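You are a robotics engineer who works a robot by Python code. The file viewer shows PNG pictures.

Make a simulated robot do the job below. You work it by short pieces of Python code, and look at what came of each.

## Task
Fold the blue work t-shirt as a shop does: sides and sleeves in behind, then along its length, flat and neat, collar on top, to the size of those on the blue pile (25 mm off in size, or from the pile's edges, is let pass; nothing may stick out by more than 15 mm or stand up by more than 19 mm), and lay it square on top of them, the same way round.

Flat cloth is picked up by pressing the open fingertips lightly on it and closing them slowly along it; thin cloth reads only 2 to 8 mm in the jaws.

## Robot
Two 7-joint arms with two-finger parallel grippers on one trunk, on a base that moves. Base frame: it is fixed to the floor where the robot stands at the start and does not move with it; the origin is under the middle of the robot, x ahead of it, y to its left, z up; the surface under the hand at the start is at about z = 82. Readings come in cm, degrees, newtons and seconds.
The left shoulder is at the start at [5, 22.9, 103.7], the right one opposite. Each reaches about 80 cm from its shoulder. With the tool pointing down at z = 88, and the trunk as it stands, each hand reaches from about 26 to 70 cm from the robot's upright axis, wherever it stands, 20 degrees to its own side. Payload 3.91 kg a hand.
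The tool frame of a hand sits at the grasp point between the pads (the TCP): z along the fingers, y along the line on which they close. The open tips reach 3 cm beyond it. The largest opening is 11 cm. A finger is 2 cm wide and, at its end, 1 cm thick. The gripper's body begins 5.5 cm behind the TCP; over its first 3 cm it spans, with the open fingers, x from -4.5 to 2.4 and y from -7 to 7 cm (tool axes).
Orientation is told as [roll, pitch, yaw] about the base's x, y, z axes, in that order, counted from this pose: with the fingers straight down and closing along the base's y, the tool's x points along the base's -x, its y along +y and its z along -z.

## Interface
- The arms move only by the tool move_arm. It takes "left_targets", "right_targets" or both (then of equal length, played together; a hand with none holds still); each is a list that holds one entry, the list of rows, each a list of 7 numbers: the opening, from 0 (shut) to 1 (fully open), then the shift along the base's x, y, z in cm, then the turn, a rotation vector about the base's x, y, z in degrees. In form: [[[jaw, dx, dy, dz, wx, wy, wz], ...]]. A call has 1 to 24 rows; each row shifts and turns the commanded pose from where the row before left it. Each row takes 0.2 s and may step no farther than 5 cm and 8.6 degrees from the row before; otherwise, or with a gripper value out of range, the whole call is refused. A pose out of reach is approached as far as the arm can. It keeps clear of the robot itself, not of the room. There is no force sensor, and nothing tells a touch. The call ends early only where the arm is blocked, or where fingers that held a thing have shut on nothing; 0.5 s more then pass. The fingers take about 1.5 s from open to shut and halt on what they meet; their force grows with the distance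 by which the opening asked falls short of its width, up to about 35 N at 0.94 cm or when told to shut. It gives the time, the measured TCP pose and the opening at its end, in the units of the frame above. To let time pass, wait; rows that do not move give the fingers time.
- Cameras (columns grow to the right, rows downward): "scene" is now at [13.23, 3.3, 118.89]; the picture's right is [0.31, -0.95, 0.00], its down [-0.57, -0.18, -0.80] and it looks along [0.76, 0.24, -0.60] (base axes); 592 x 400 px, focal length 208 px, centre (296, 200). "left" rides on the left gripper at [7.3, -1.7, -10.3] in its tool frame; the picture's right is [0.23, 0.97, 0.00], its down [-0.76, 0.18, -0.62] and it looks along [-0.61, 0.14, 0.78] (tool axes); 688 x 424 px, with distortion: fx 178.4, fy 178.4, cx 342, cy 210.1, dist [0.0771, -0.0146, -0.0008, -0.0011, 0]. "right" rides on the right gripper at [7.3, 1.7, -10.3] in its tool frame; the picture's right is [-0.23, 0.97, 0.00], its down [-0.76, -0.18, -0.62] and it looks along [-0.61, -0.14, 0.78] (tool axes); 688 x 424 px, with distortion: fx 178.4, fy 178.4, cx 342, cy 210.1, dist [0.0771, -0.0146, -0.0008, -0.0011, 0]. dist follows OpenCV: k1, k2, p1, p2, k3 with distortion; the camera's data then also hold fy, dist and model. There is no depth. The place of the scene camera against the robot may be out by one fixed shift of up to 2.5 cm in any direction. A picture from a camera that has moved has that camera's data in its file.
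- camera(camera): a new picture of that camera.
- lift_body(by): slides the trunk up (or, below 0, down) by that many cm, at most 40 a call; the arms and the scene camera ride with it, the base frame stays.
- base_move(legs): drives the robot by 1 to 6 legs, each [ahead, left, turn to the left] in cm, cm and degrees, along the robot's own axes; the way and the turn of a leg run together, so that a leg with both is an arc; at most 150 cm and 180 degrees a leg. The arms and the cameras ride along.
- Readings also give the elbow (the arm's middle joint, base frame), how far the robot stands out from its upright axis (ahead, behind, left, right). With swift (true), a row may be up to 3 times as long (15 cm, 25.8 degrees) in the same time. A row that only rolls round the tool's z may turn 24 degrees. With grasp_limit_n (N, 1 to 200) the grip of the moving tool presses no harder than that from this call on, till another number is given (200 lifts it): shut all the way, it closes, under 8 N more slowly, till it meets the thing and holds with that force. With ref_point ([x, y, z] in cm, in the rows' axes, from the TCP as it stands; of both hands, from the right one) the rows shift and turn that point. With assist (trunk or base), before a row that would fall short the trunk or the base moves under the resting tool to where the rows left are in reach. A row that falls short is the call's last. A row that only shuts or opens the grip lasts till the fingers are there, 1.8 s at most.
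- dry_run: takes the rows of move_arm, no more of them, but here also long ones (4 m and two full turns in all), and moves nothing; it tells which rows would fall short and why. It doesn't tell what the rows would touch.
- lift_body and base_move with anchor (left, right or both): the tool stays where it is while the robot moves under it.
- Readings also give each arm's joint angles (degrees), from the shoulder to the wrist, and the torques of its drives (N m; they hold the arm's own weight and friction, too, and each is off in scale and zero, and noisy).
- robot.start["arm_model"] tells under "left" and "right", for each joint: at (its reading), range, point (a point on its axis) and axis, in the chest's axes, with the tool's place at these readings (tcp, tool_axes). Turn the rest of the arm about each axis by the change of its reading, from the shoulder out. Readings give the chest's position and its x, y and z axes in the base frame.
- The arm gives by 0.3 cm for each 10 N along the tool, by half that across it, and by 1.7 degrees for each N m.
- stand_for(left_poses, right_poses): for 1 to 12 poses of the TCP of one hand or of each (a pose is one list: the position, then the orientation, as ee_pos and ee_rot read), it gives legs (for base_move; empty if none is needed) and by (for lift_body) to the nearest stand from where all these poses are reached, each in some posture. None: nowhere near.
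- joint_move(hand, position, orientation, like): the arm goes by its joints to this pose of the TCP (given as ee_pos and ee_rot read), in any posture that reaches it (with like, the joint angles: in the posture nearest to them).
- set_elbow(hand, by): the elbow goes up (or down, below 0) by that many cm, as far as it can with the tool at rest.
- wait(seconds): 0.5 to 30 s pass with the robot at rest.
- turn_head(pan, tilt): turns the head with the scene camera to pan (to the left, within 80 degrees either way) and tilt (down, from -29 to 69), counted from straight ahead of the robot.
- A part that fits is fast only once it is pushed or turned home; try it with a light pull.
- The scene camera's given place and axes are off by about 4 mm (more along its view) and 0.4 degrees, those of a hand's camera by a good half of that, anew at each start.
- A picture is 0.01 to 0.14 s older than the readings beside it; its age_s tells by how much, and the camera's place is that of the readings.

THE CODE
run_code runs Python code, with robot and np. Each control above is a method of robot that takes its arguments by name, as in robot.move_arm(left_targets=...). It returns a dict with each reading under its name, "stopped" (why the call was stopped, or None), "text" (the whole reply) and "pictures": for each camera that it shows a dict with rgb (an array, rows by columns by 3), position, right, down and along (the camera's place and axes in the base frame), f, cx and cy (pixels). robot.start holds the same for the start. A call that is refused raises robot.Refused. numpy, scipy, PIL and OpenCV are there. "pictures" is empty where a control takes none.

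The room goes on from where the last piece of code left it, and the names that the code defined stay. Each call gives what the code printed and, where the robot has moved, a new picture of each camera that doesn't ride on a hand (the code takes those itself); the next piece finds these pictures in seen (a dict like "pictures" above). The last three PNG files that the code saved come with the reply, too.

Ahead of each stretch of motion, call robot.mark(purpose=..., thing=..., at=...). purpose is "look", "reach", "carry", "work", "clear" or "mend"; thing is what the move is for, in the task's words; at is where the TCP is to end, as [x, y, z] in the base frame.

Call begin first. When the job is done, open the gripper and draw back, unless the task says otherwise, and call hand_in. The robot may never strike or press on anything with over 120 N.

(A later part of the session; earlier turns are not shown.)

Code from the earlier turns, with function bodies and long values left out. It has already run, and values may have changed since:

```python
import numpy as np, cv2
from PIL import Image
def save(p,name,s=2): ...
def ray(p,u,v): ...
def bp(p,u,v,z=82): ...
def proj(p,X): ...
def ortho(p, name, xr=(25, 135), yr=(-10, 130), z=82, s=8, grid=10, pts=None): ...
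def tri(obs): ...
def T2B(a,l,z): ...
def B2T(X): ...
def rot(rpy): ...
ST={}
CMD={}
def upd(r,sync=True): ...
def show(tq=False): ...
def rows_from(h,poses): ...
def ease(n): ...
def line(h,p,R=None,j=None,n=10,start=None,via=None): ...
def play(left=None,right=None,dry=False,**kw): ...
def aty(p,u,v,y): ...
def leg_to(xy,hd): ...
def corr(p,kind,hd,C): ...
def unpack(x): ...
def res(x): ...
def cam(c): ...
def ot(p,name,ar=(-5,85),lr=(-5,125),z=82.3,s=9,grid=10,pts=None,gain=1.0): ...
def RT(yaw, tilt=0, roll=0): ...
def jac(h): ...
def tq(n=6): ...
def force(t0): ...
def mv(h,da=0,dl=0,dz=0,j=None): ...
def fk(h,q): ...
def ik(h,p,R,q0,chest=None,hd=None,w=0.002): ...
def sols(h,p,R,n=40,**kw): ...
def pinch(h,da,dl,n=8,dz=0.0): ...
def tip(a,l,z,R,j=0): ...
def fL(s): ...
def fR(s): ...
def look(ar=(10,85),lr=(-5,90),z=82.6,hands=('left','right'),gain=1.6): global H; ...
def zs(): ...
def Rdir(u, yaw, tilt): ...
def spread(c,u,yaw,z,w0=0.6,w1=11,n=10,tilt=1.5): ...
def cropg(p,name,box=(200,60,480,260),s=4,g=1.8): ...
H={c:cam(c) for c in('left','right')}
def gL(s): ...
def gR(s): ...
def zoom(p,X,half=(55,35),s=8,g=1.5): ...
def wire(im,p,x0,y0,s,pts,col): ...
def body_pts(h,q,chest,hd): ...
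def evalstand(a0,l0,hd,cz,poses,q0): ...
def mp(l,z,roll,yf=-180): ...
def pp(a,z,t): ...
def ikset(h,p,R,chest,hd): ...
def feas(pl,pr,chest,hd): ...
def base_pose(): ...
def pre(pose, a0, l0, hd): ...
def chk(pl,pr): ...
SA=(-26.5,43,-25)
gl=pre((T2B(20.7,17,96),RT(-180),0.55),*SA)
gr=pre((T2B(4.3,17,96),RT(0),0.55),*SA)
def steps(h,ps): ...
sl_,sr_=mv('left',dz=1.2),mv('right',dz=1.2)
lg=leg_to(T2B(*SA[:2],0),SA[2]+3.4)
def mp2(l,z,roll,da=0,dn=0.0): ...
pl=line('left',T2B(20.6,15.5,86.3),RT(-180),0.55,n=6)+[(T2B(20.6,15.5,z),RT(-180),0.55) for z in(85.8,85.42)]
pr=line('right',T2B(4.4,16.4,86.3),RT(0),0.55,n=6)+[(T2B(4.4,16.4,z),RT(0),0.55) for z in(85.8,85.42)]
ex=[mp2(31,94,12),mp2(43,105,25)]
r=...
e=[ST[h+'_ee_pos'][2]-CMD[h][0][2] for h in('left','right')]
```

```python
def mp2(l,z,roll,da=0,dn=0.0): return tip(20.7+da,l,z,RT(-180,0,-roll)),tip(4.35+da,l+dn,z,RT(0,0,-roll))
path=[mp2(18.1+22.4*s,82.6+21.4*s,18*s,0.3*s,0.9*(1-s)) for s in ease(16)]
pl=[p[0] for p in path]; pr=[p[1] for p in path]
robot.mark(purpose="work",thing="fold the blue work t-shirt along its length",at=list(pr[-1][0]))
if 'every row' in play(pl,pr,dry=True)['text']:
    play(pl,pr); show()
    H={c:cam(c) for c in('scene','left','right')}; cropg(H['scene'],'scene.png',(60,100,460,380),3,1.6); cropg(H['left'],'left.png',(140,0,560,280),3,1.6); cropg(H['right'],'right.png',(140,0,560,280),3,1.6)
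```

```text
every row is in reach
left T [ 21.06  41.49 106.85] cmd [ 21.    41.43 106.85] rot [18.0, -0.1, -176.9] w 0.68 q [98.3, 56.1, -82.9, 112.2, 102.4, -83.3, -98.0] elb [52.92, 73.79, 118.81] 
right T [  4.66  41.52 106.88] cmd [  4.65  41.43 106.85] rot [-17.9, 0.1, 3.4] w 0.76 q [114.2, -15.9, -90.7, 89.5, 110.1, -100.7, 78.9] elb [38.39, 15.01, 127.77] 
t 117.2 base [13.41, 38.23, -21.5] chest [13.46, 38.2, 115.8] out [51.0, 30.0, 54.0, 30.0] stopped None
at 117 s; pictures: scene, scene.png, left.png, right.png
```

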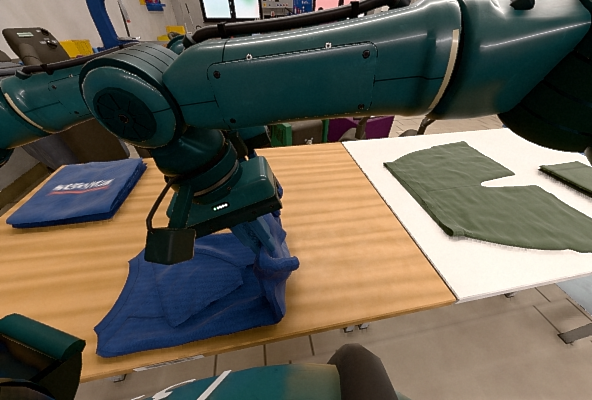

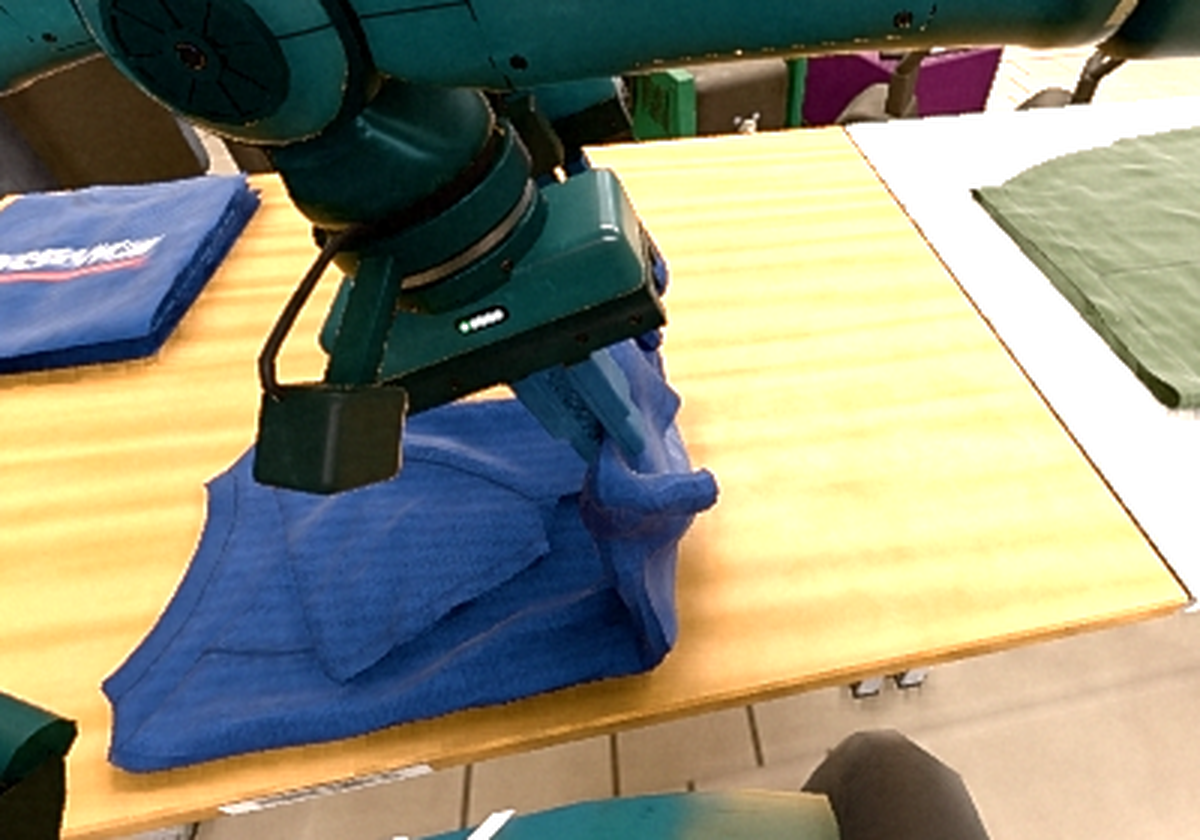

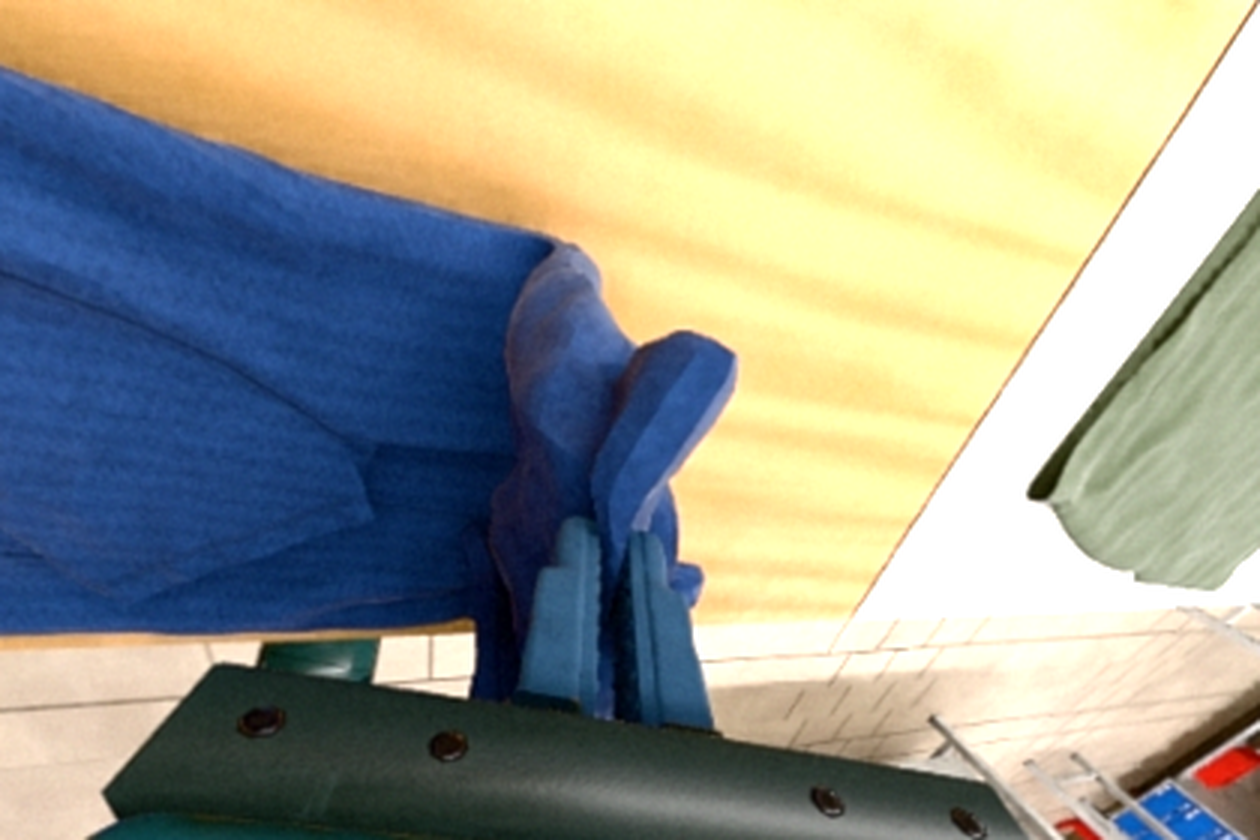

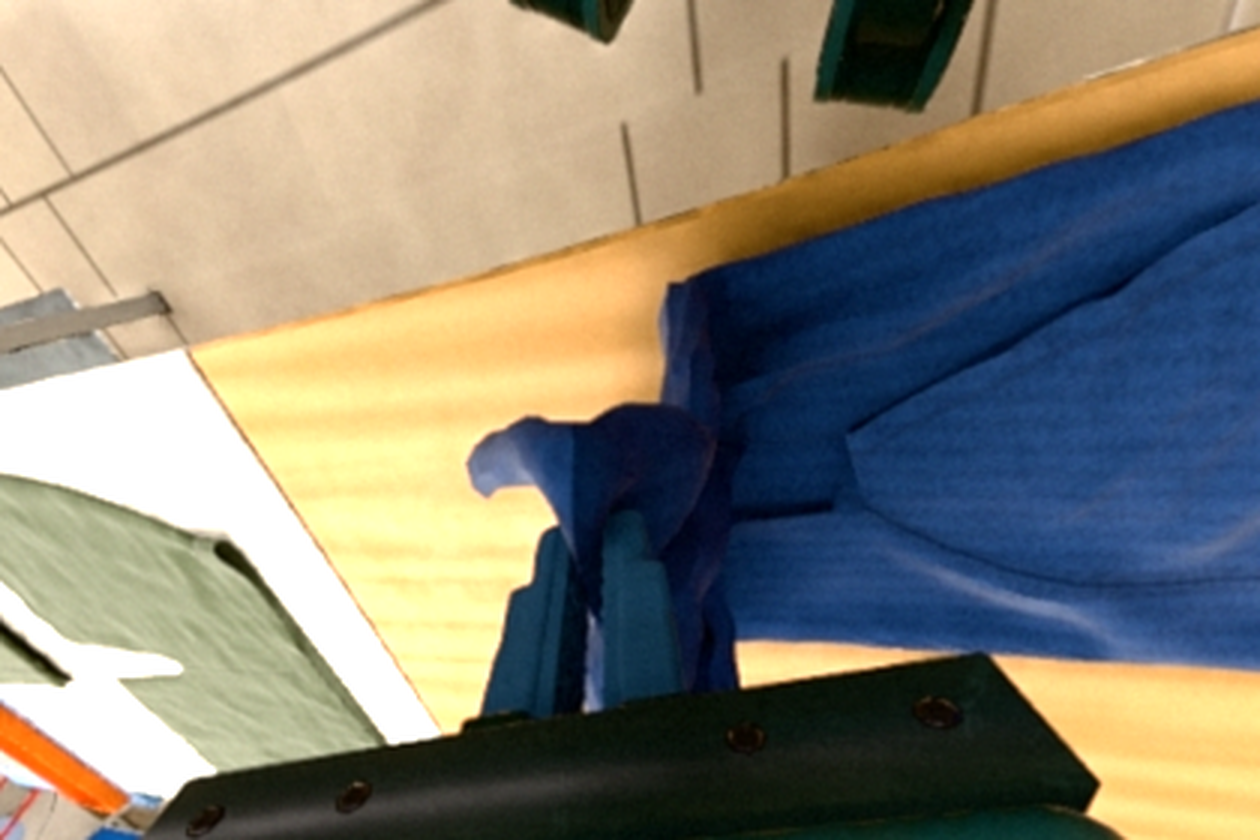

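```python
lg=leg_to(T2B(-26.4,75,0),-21.5); print(lg)
upd(robot.base_move(legs=[lg],anchor='both')); show()
if not ST['stopped']:
    lg=leg_to(T2B(-26.4,84,0),-21.5); upd(robot.base_move(legs=[lg])); show()
    H={c:cam(c) for c in('scene','left','right')}; cropg(H['left'],'left.png',(140,0,560,280),3,1.6); cropg(H['right'],'right.png',(140,0,560,280),3,1.6)
```

```text
[-13.45973861766818, 28.953976197527783, 0.0]
left T [ 20.4   39.6  106.84] cmd [ 20.4   39.6  106.84] rot [17.9, 0.0, -177.5] w 0.68 q [98.7, -6.5, -86.2, 45.9, 98.2, -80.5, -102.5] elb [50.51, 71.48, 120.6] 
right T [  4.01  39.8  106.87] cmd [  4.01  39.8  106.87] rot [-17.9, -0.1, 2.8] w 0.76 q [111.9, 37.3, -98.5, 111.8, 95.8, -101.5, 47.1] elb [23.2, 20.5, 125.21] 
t 124.9 base [11.36, 68.7, -22.1] chest [11.31, 68.63, 115.83] out [64.0, 30.0, 30.0, 46.0] stopped None
left T [ 20.98  50.56 106.83] cmd [ 20.98  50.56 106.83] rot [17.9, 0.0, -176.8] w 0.68 q [98.7, -6.5, -86.2, 45.9, 98.2, -80.5, -102.5] elb [49.99, 82.4, 120.59] 
right T [  4.59  50.55 106.89] cmd [  4.59  50.55 106.89] rot [-17.9, -0.1, 3.5] w 0.76 q [111.9, 37.3, -98.5, 111.8, 95.8, -101.5, 47.1] elb [23.4, 31.02, 125.21] 
t 126.8 base [10.79, 78.97, -21.2] chest [10.85, 78.97, 115.85] out [64.0, 30.0, 30.0, 46.0] stopped None
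at 127 s; pictures: scene, left.png, right.png
```

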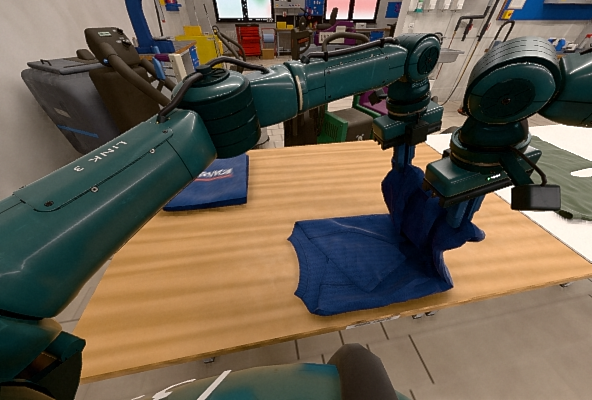

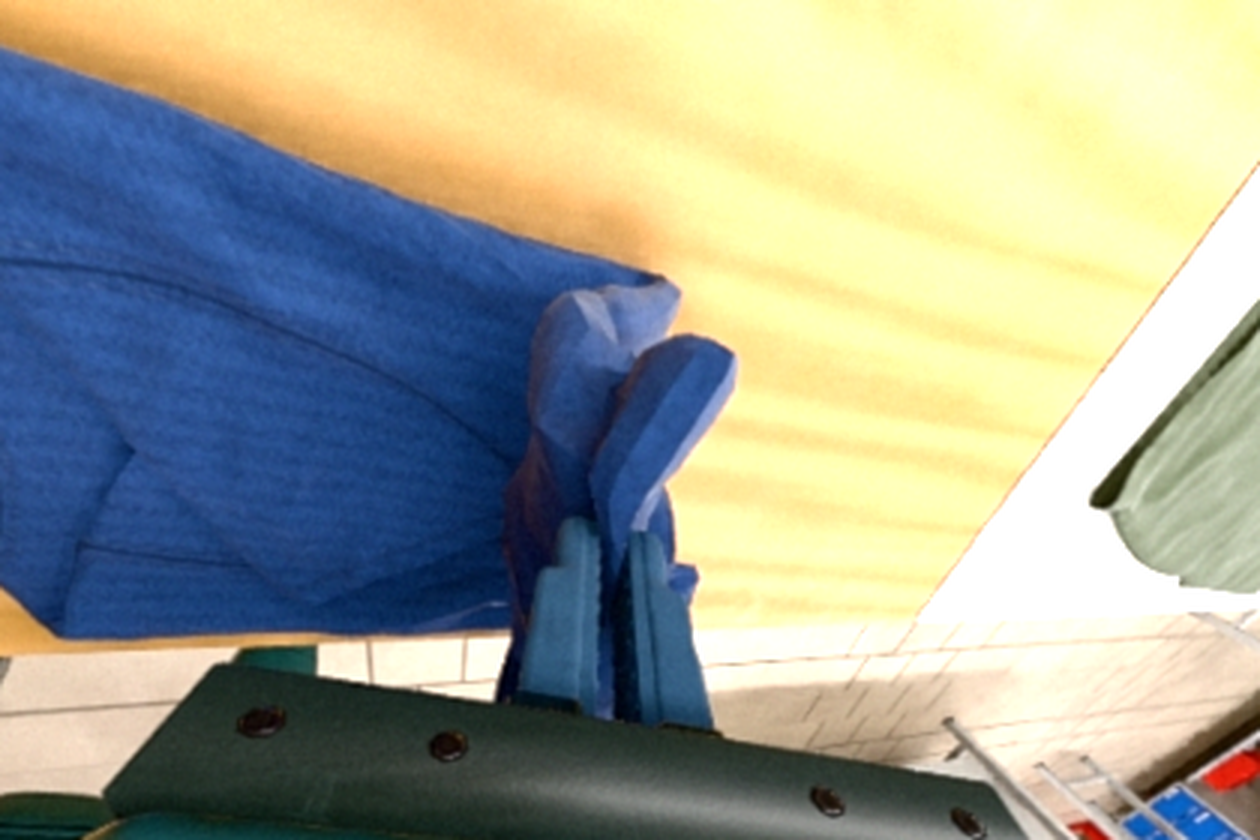

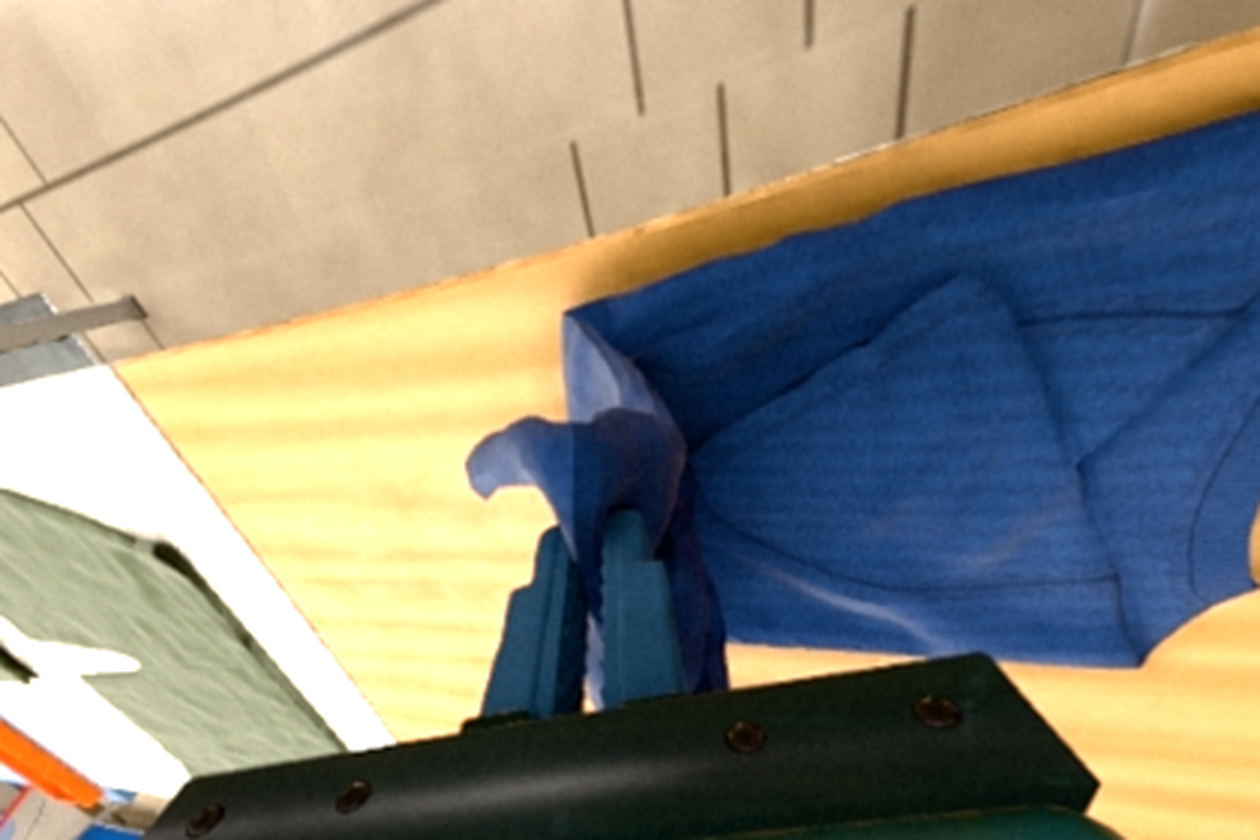

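```python
path=[mp2(49.6+21.6*s,104-18.3*s,18+28*s,0.3+0.45*s,0) for s in ease(18)]
pl=[p[0] for p in path]; pr=[p[1] for p in path]
ex=mp2(73.5,85,46,0.75)
r=robot.dry_run(left_targets=[rows_from('left',pl+[ex[0]])],right_targets=[rows_from('right',pr+[ex[1]])]); print(r['text'])
if 'every row' in r['text']:
    play(pl,pr); show()
    H={c:cam(c) for c in('scene','left','right')}
    ot(H['scene'],'a.png',ar=(-5,35),lr=(35,90),z=83,s=20,grid=5,gain=1.6)
    ot(H['left'],'b.png',ar=(-5,35),lr=(35,90),z=83,s=20,grid=5,gain=1.6)
    ot(H['right'],'c.png',ar=(-5,35),lr=(35,90),z=83,s=20,grid=5,gain=1.6)
```

```text
every row is in reach
left T [21.43 73.36 87.72] cmd [21.45 73.36 87.78] rot [45.9, 0.0, -176.5] w 0.65 q [67.8, 51.6, -89.4, 105.6, 84.5, -32.8, -107.1] elb [50.2, 113.01, 107.89] 
right T [ 5.15 73.37 87.81] cmd [ 5.1  73.36 87.78] rot [-45.7, 0.0, 3.4] w 0.74 q [93.9, -23.2, -120.6, 86.1, 90.5, -103.7, 82.7] elb [38.1, 58.51, 116.6] 
t 131.5 base [10.79, 79.0, -21.2] chest [10.85, 78.97, 115.75] out [53.0, 30.0, 52.0, 30.0] stopped None
at 132 s; pictures: scene, a.png, b.png, c.png
```

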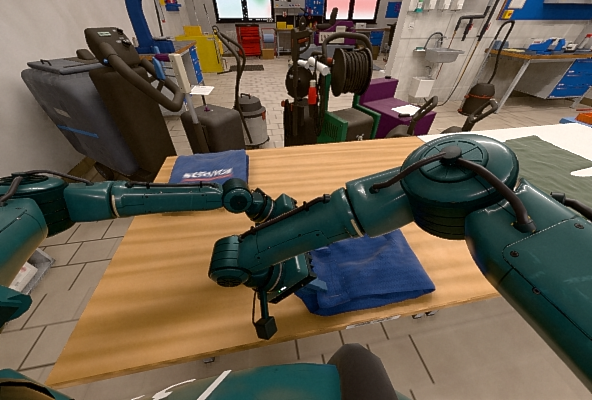

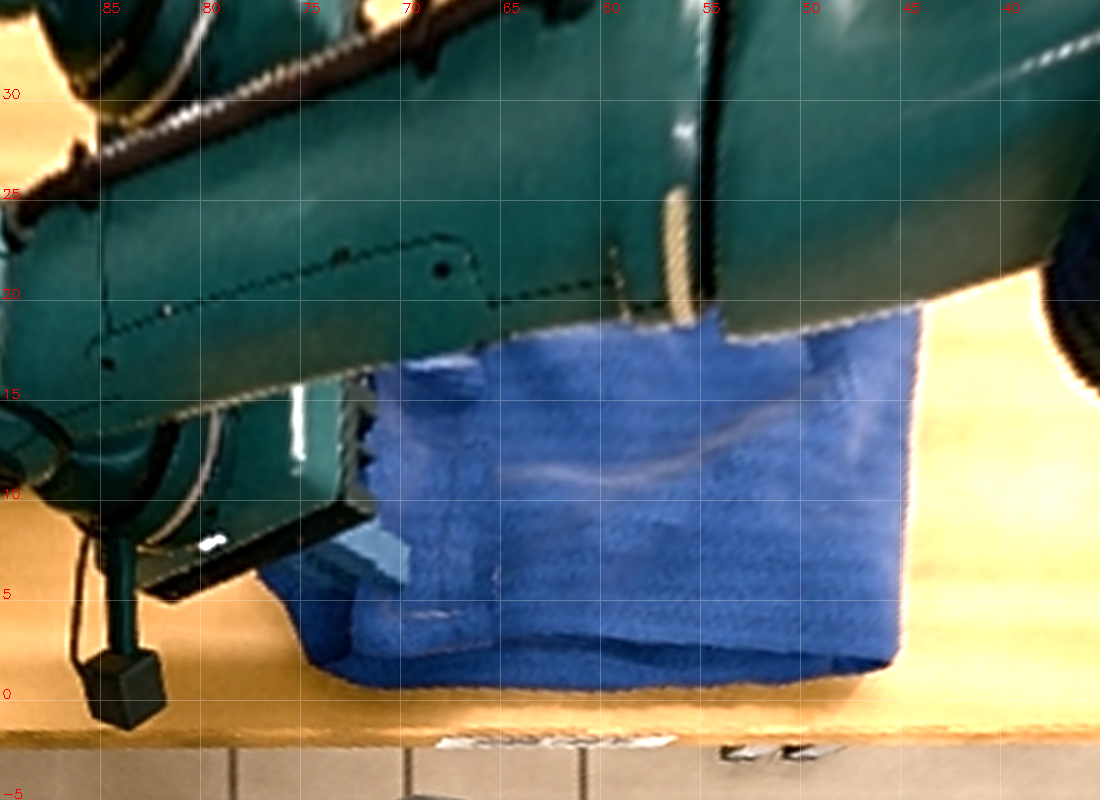

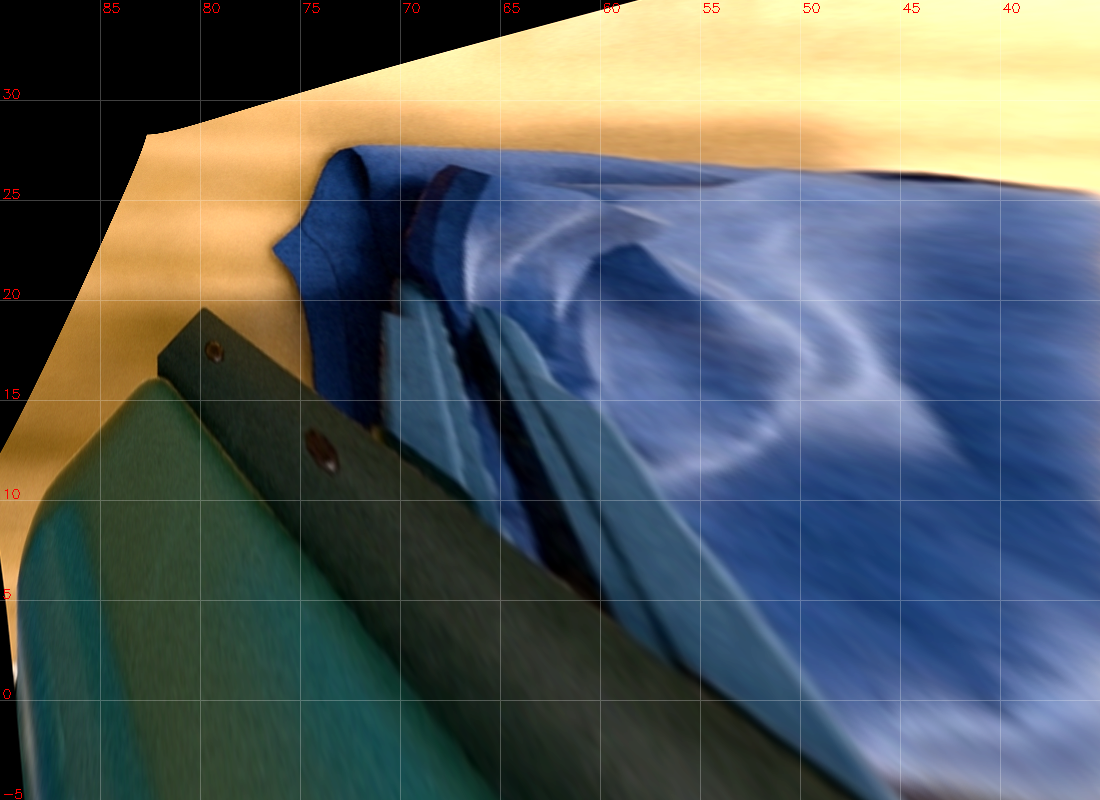

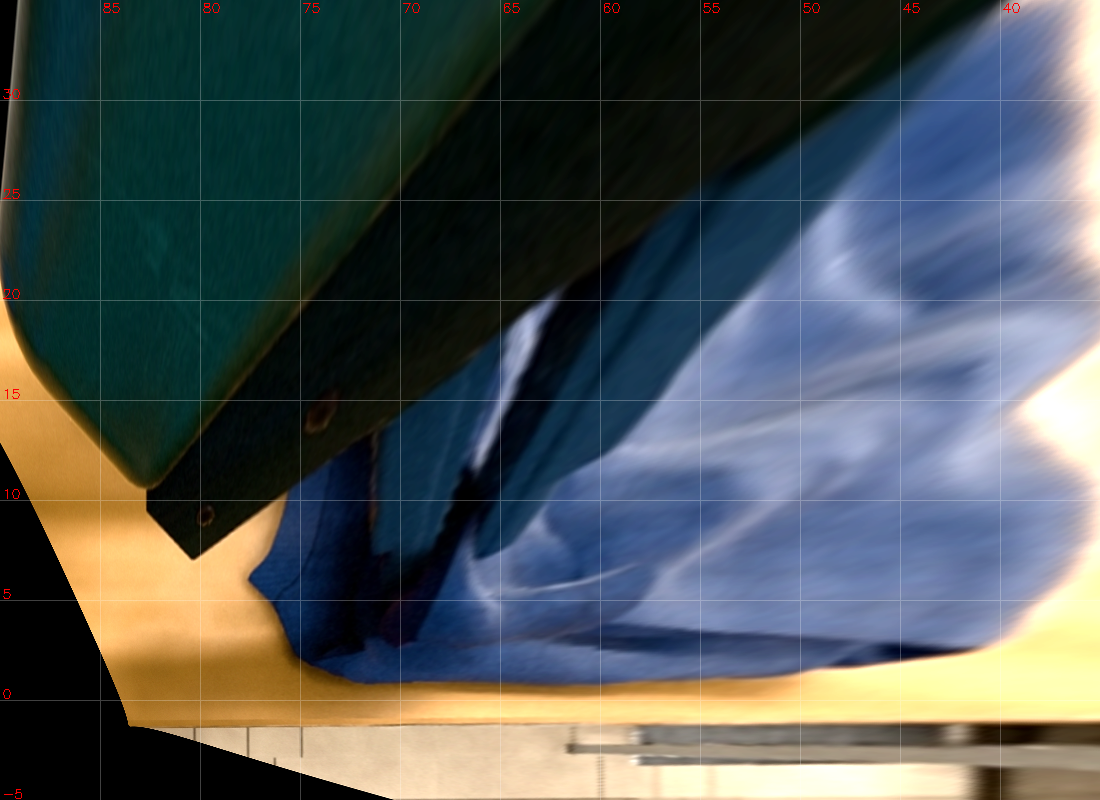

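```python
def mpj(l,z,roll,j,da=0.55): return tuple((p,R,j) for p,R,_ in mp2(l,z,roll,da))
key=[(72.0,85.5,46,0),(72.8,85.3,46,0),(73.0,85.3,46,0),(72.85,85.45,46,0.10),(72.6,85.7,46,0.17),(72.4,85.9,46,0.23),(73.2,86.3,44,0.25),(74.6,87.0,39,0.27),(76.0,88.0,33,0.3),(77.0,89.2,26,0.35),(77.4,90.6,19,0.45),(77.2,91.8,12,0.55),(76.6,92.6,6,0.65),(76,93,2,0.7),(75.7,93,0,0.72)]
path=[mpj(*k) for k in key]; pl=[p[0] for p in path]; pr=[p[1] for p in path]
print(steps('left',pl),steps('right',pr))
if 'every row' in play(pl,pr,dry=True)['text']:
    play(pl[:3],pr[:3]); robot.mark(purpose="clear",thing="hem pleat of the blue work t-shirt",at=list(pr[-1][0]))
    play(pl[3:],pr[3:]); show()
    H={c:cam(c) for c in('scene','left','right')}
    ot(H['scene'],'a.png',ar=(-5,35),lr=(35,90),z=84,s=20,grid=5,gain=1.6)
    save(H['left'],'left.png'); save(H['right'],'right.png')
```

```text
(np.float64(1.65), np.float64(7.0)) (np.float64(1.65), np.float64(7.0))
every row is in reach
left T [21.24 75.68 96.01] cmd [21.25 75.7  96.  ] rot [-0.3, 0.1, -176.4] w 7.99 q [91.3, 33.7, -94.0, 97.8, 90.5, -86.9, -91.1] elb [54.5, 103.2, 116.78] 
right T [ 4.88 75.73 96.02] cmd [ 4.9 75.7 96. ] rot [0.0, -0.2, 3.6] w 8.01 q [86.6, 5.9, -89.3, 107.6, 86.7, -91.3, 76.7] elb [35.61, 43.49, 114.5] 
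t 135.6 base [10.79, 79.0, -21.2] chest [10.85, 78.98, 116.3] out [55.0, 30.0, 45.0, 30.0] stopped None
at 136 s; pictures: scene, a.png, left.png, right.png
```

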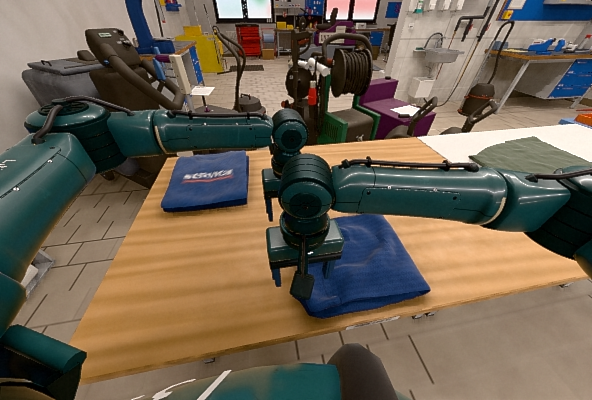

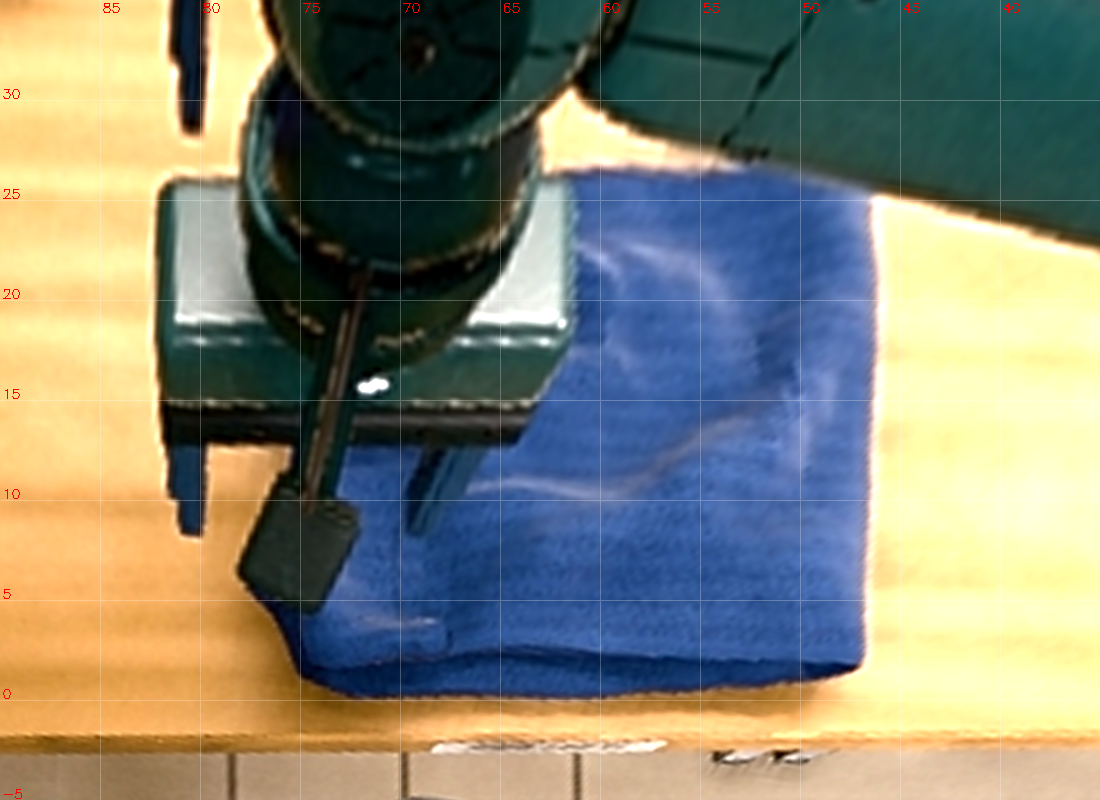

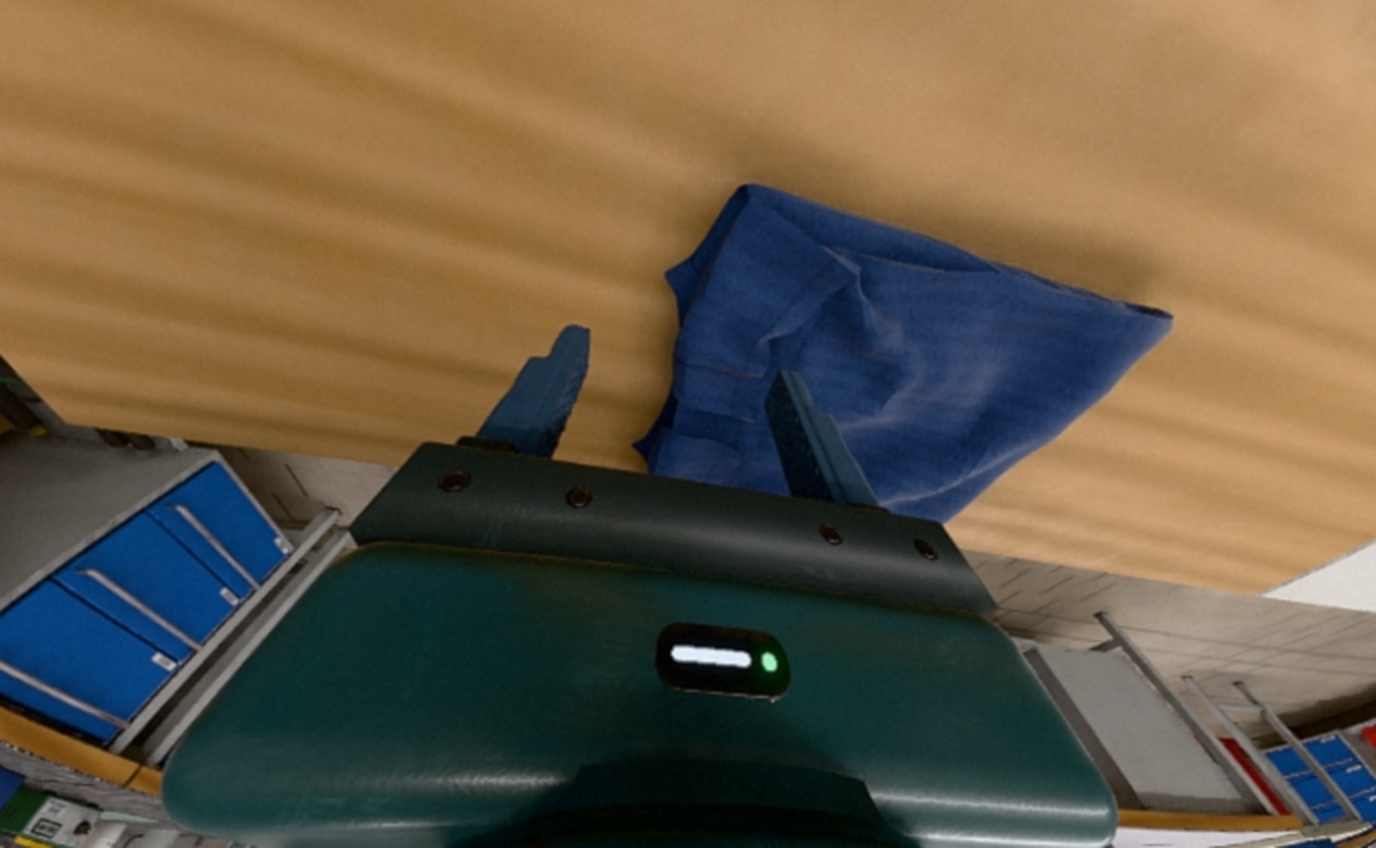

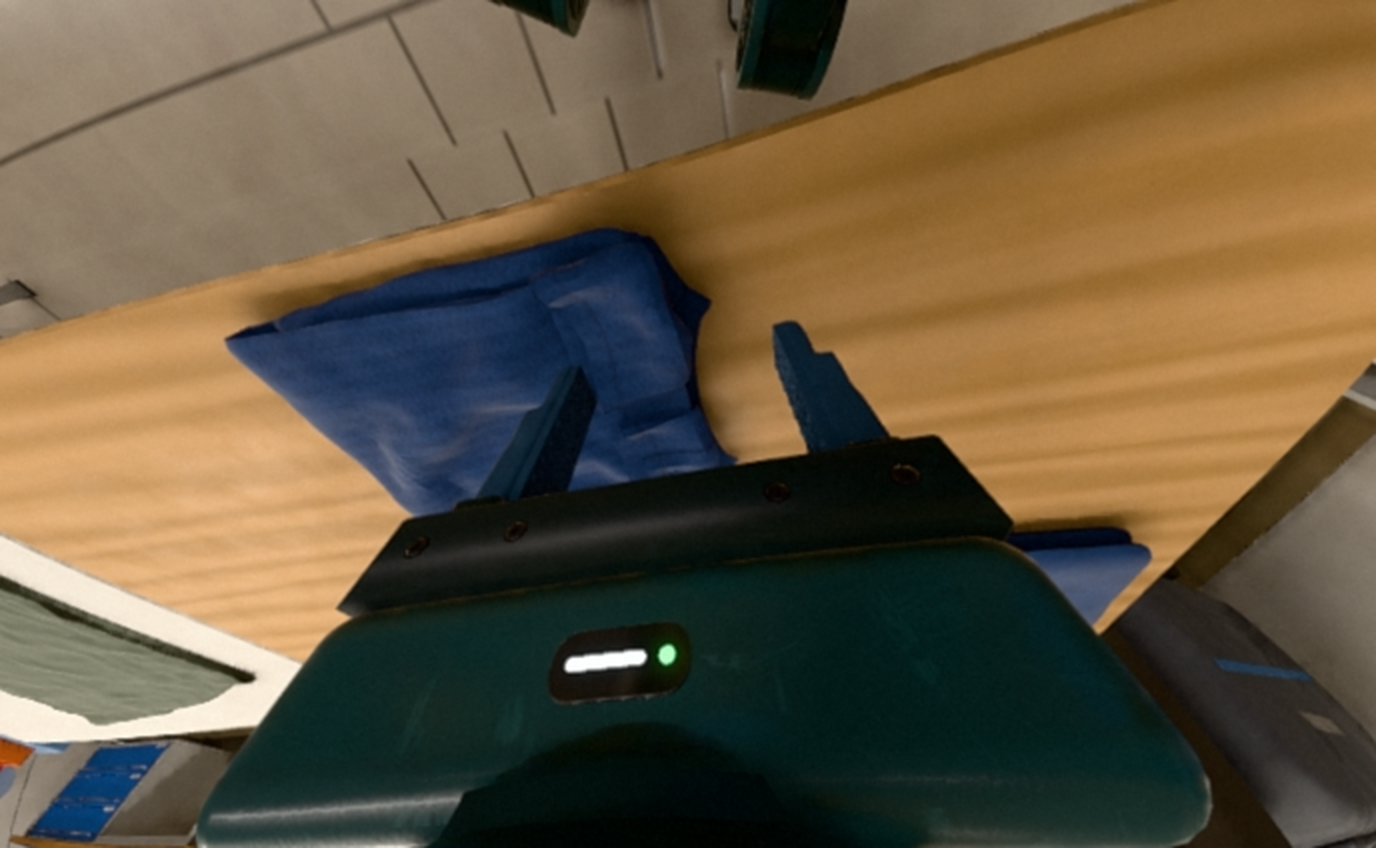

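```python
HL,HR=H['left'],H['right']
ot(HL,'b.png',ar=(-3,32),lr=(40,84),z=84.3,s=24,grid=5,gain=2.0)
ot(HR,'c.png',ar=(-3,32),lr=(40,84),z=84.3,s=24,grid=5,gain=2.0)
for n,o in dict(neckN=[(HL,316.5,222.5),(HR,355,150.5)],neckF=[(HL,333,136.5),(HR,367.5,229.5)],flapN=[(HL,344,208),(HR,343.5,194)]).items():
    X,e=tri(o); print(n,B2T(X).round(1),e)
print(B2T(bp(HL,333,136.5,82.3)),B2T(bp(HR,355,150.5,82.3)))
print('fold corner near',tri([(HR,113,169.5),(H['scene'],430.5,290)]))
```

```text
neckN [ 6.7 77.3 82.2] [0.36, 0.36]
neckF [21.9 77.  82.4] [0.13, 0.13]
flapN [12.3 74.  83.8] [0.8, 0.8]
[21.87625108 76.89596718 82.3       ] [ 6.69094289 77.62862135 82.3       ]
fold corner near (array([41.37076039, 43.78811684, 84.09010196]), [0.18, 0.18])
at 136 s; pictures: b.png, c.png
```

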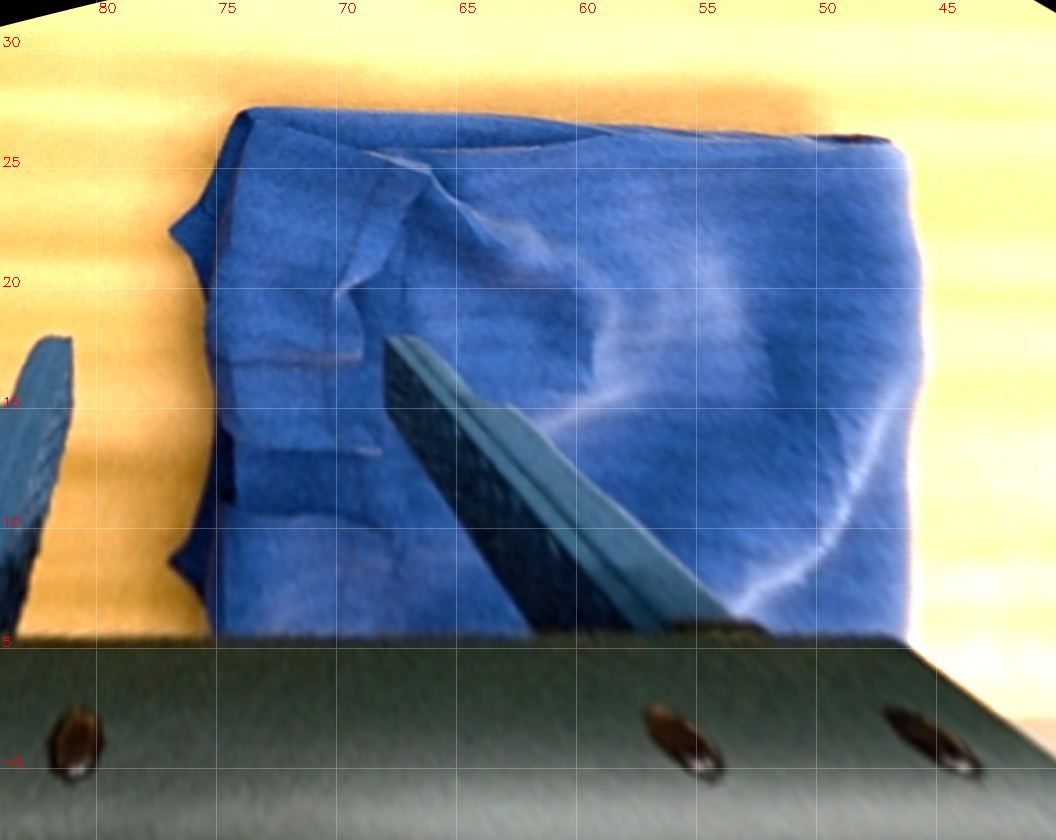

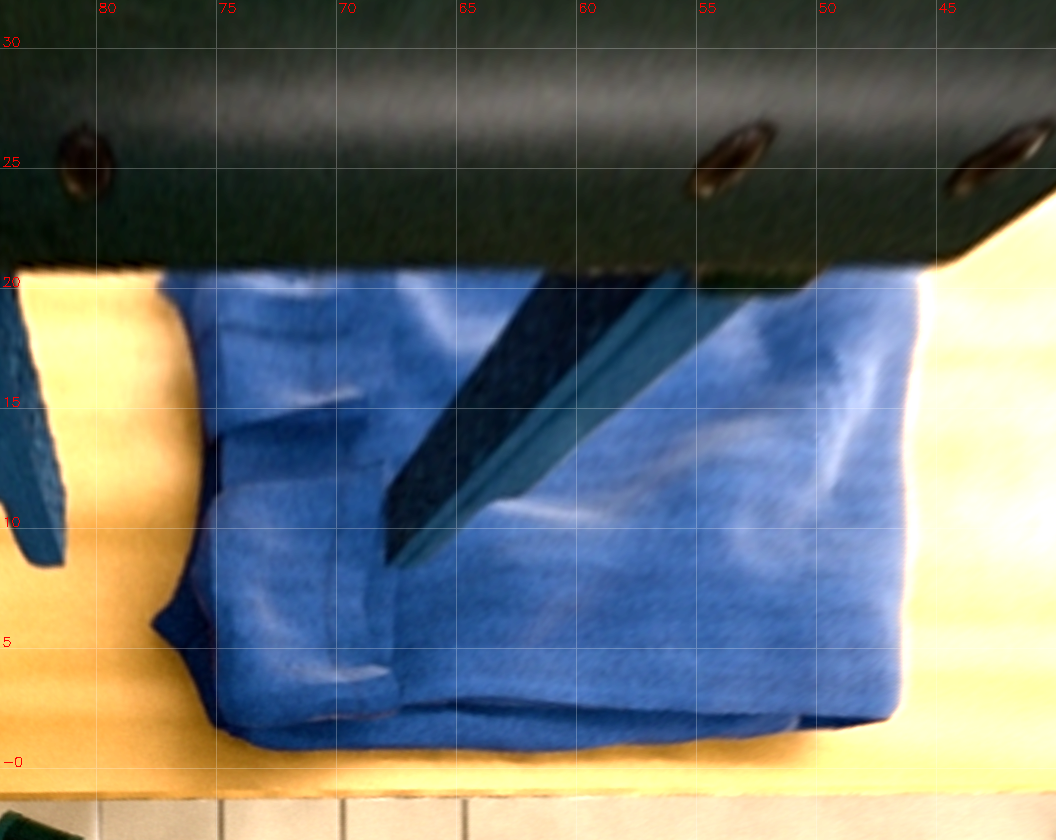

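```python
import matplotlib; matplotlib.use('Agg'); import matplotlib.pyplot as plt
def sweep(ps,ar,lr,zr,s=5,win=15):
    zsr=np.arange(zr[0],zr[1],0.15); sc=[]
    for z in zsr:
        I=[ot(p,None,ar=ar,lr=lr,z=z,s=s,grid=0).astype(np.float32).sum(2) for p in ps]
        I=[np.log(i+10) for i in I]
        I=[cv2.GaussianBlur(i,(0,0),0.7)-cv2.GaussianBlur(i,(0,0),2.5) for i in I]
        g=lambda x:cv2.GaussianBlur(x,(0,0),win/3)
        I=[i/np.sqrt(cv2.GaussianBlur(i*i,(0,0),3)+1e-5) for i in I]
        t=0;n=0
        for i in range(len(I)):
            for j in range(i): t=t+g(I[i]*I[j])/np.sqrt(g(I[i]**2)*g(I[j]**2)+1e-9); n+=1
        sc.append(t/n)
    sc=np.array(sc); return zsr[sc.argmax(0)],sc.max(0)
def showh(Z,C,ar,lr,vr,name,thr=0.3):
    plt.figure(figsize=(11,8)); plt.imshow(np.where(C>thr,Z,np.nan),extent=(lr[1],lr[0],ar[0],ar[1]),cmap='turbo',vmin=vr[0],vmax=vr[1]); plt.colorbar(); plt.tight_layout(); plt.savefig(name,dpi=90); plt.close()
Z,C=sweep([HL,HR],(-2,30),(42,82),(81.5,87.5),win=21); showh(Z,C,(-2,30),(42,82),(81.5,87),'h.png')
```

```text
Traceback (most recent call last):
  File "code53", line 2, in <module>
    import matplotlib; matplotlib.use('Agg'); import matplotlib.pyplot as plt
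    ^^^^^^^^^^^^^^^^^
ModuleNotFoundError: No module named 'matplotlib'
at 136 s; pictures: none, as the robot has not moved
```

```python
def sweep(ps,ar,lr,zr,s=5,win=15):
    zsr=np.arange(zr[0],zr[1],0.15); sc=[]
    for z in zsr:
        I=[ot(p,None,ar=ar,lr=lr,z=z,s=s,grid=0).astype(np.float32).sum(2) for p in ps]
        I=[np.log(i+10) for i in I]
        I=[cv2.GaussianBlur(i,(0,0),0.7)-cv2.GaussianBlur(i,(0,0),2.5) for i in I]
        g=lambda x:cv2.GaussianBlur(x,(0,0),win/3)
        I=[i/np.sqrt(cv2.GaussianBlur(i*i,(0,0),3)+1e-5) for i in I]
        t=0;n=0
        for i in range(len(I)):
            for j in range(i): t=t+g(I[i]*I[j])/np.sqrt(g(I[i]**2)*g(I[j]**2)+1e-9); n+=1
        sc.append(t/n)
    sc=np.array(sc); return zsr[sc.argmax(0)],sc.max(0)
def showh(Z,C,ar,lr,vr,name,thr=0.3,s=5,k=5):
    im=cv2.applyColorMap((np.clip((Z-vr[0])/(vr[1]-vr[0]),0,1)*255).astype(np.uint8),cv2.COLORMAP_TURBO)[...,::-1].copy(); im[C<thr]=90
    im=cv2.resize(im,None,fx=k,fy=k,interpolation=cv2.INTER_NEAREST)
    for i in range(6,Z.shape[0],12):
        for j in range(6,Z.shape[1],12):
            if C[i,j]>thr: cv2.putText(im,'%.1f'%Z[i,j],(j*k-16,i*k+4),0,0.45,(0,0,0),1)
    for l in np.arange(np.ceil(lr[0]/5)*5,lr[1],5): cv2.putText(im,'%g'%l,(int((lr[1]-l)*s*k),12),0,0.5,(255,255,255),1)
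    for a in np.arange(np.ceil(ar[0]/5)*5,ar[1],5): cv2.putText(im,'%g'%a,(0,int((ar[1]-a)*s*k)),0,0.5,(255,255,255),1)
    Image.fromarray(im).save(name)
Z,C=sweep([HL,HR],(-2,30),(42,82),(81.5,87.5),win=21); showh(Z,C,(-2,30),(42,82),(81.5,87),'h.png')
```

```text
at 136 s; pictures: h.png
```

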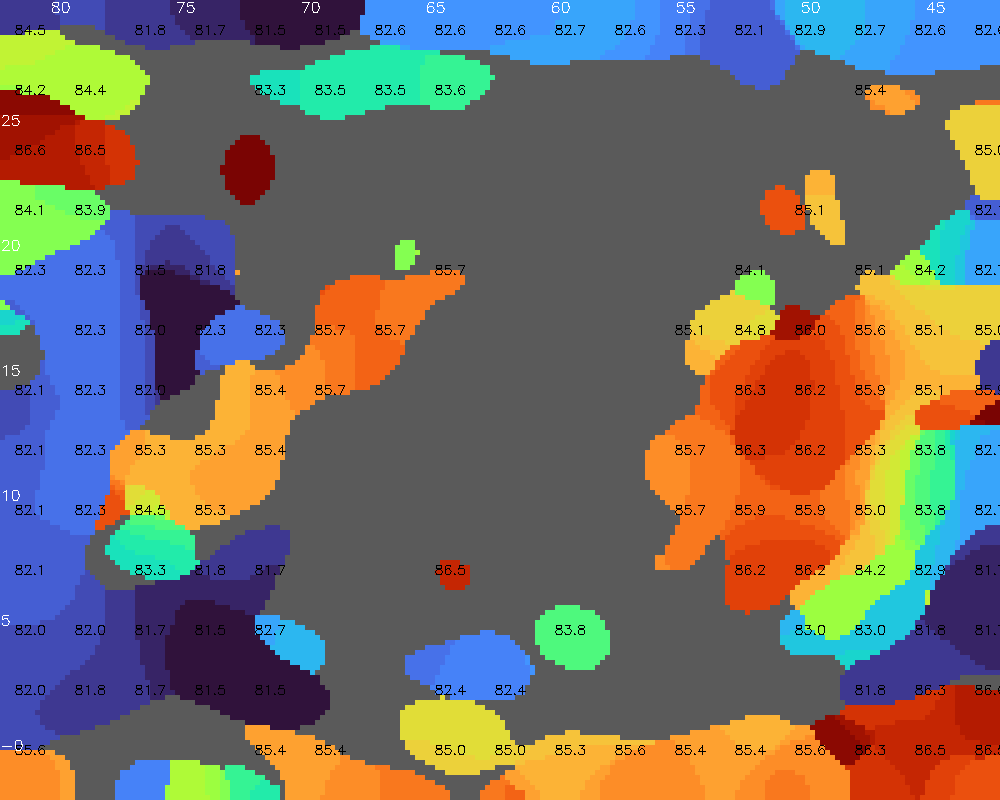

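```python
robot.mark(purpose="reach",thing="folded blue work t-shirt",at=list(T2B(14,70.2,86.8)))
lg=leg_to(T2B(-27,92,0),3.4-10); upd(robot.base_move(legs=[lg])); show()
pr=line('right',T2B(14,48.8,90.5),RT(90),0.95,n=18,via=T2B(6,52,99)); pl=line('left',T2B(14,70.2,90.5),RT(-90),0.95,n=18,via=T2B(20,80,99))
print(steps('left',pl),steps('right',pr)); chk(pl,pr)
r=robot.dry_run(left_targets=[rows_from('left',pl+[(T2B(14,70.2,86.7),RT(-90),.95),(T2B(16,95,86.7),RT(-90),.95),(T2B(18,120,86.7),RT(-90),.95)])],right_targets=[rows_from('right',pr+[(T2B(14,48.8,86.4),RT(90),.95),(T2B(16,73.6,86.4),RT(90),.95),(T2B(18,98.6,86.4),RT(90),.95)])]); print(r['text'])
S6=cam('scene'); ot(S6,'a.png',ar=(-5,80),lr=(40,130),z=82,s=12,grid=5,gain=1.3);
```

```text
left T [21.31 96.28 95.98] cmd [21.31 96.28 95.98] rot [-0.2, 0.1, -161.6] w 7.99 q [91.2, 33.8, -93.9, 97.8, 90.5, -86.8, -91.2] elb [45.9, 121.62, 116.71] 
right T [ 5.52 92.08 96.03] cmd [ 5.52 92.08 96.03] rot [-0.2, -0.2, 18.4] w 8.01 q [86.6, 5.8, -89.4, 107.5, 86.7, -91.4, 76.8] elb [43.0, 58.99, 114.48] 
t 137.2 base [9.79, 87.04, -6.6] chest [9.93, 86.98, 116.27] out [55.0, 30.0, 45.0, 30.0] stopped None
(np.float64(1.93), np.float64(5.2)) (np.float64(3.85), np.float64(5.2))
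arm gap [8, 10, 11, 13, 14, 15, 14, 13, 12]
every row is in reach
at 137 s; pictures: scene, a.png
```

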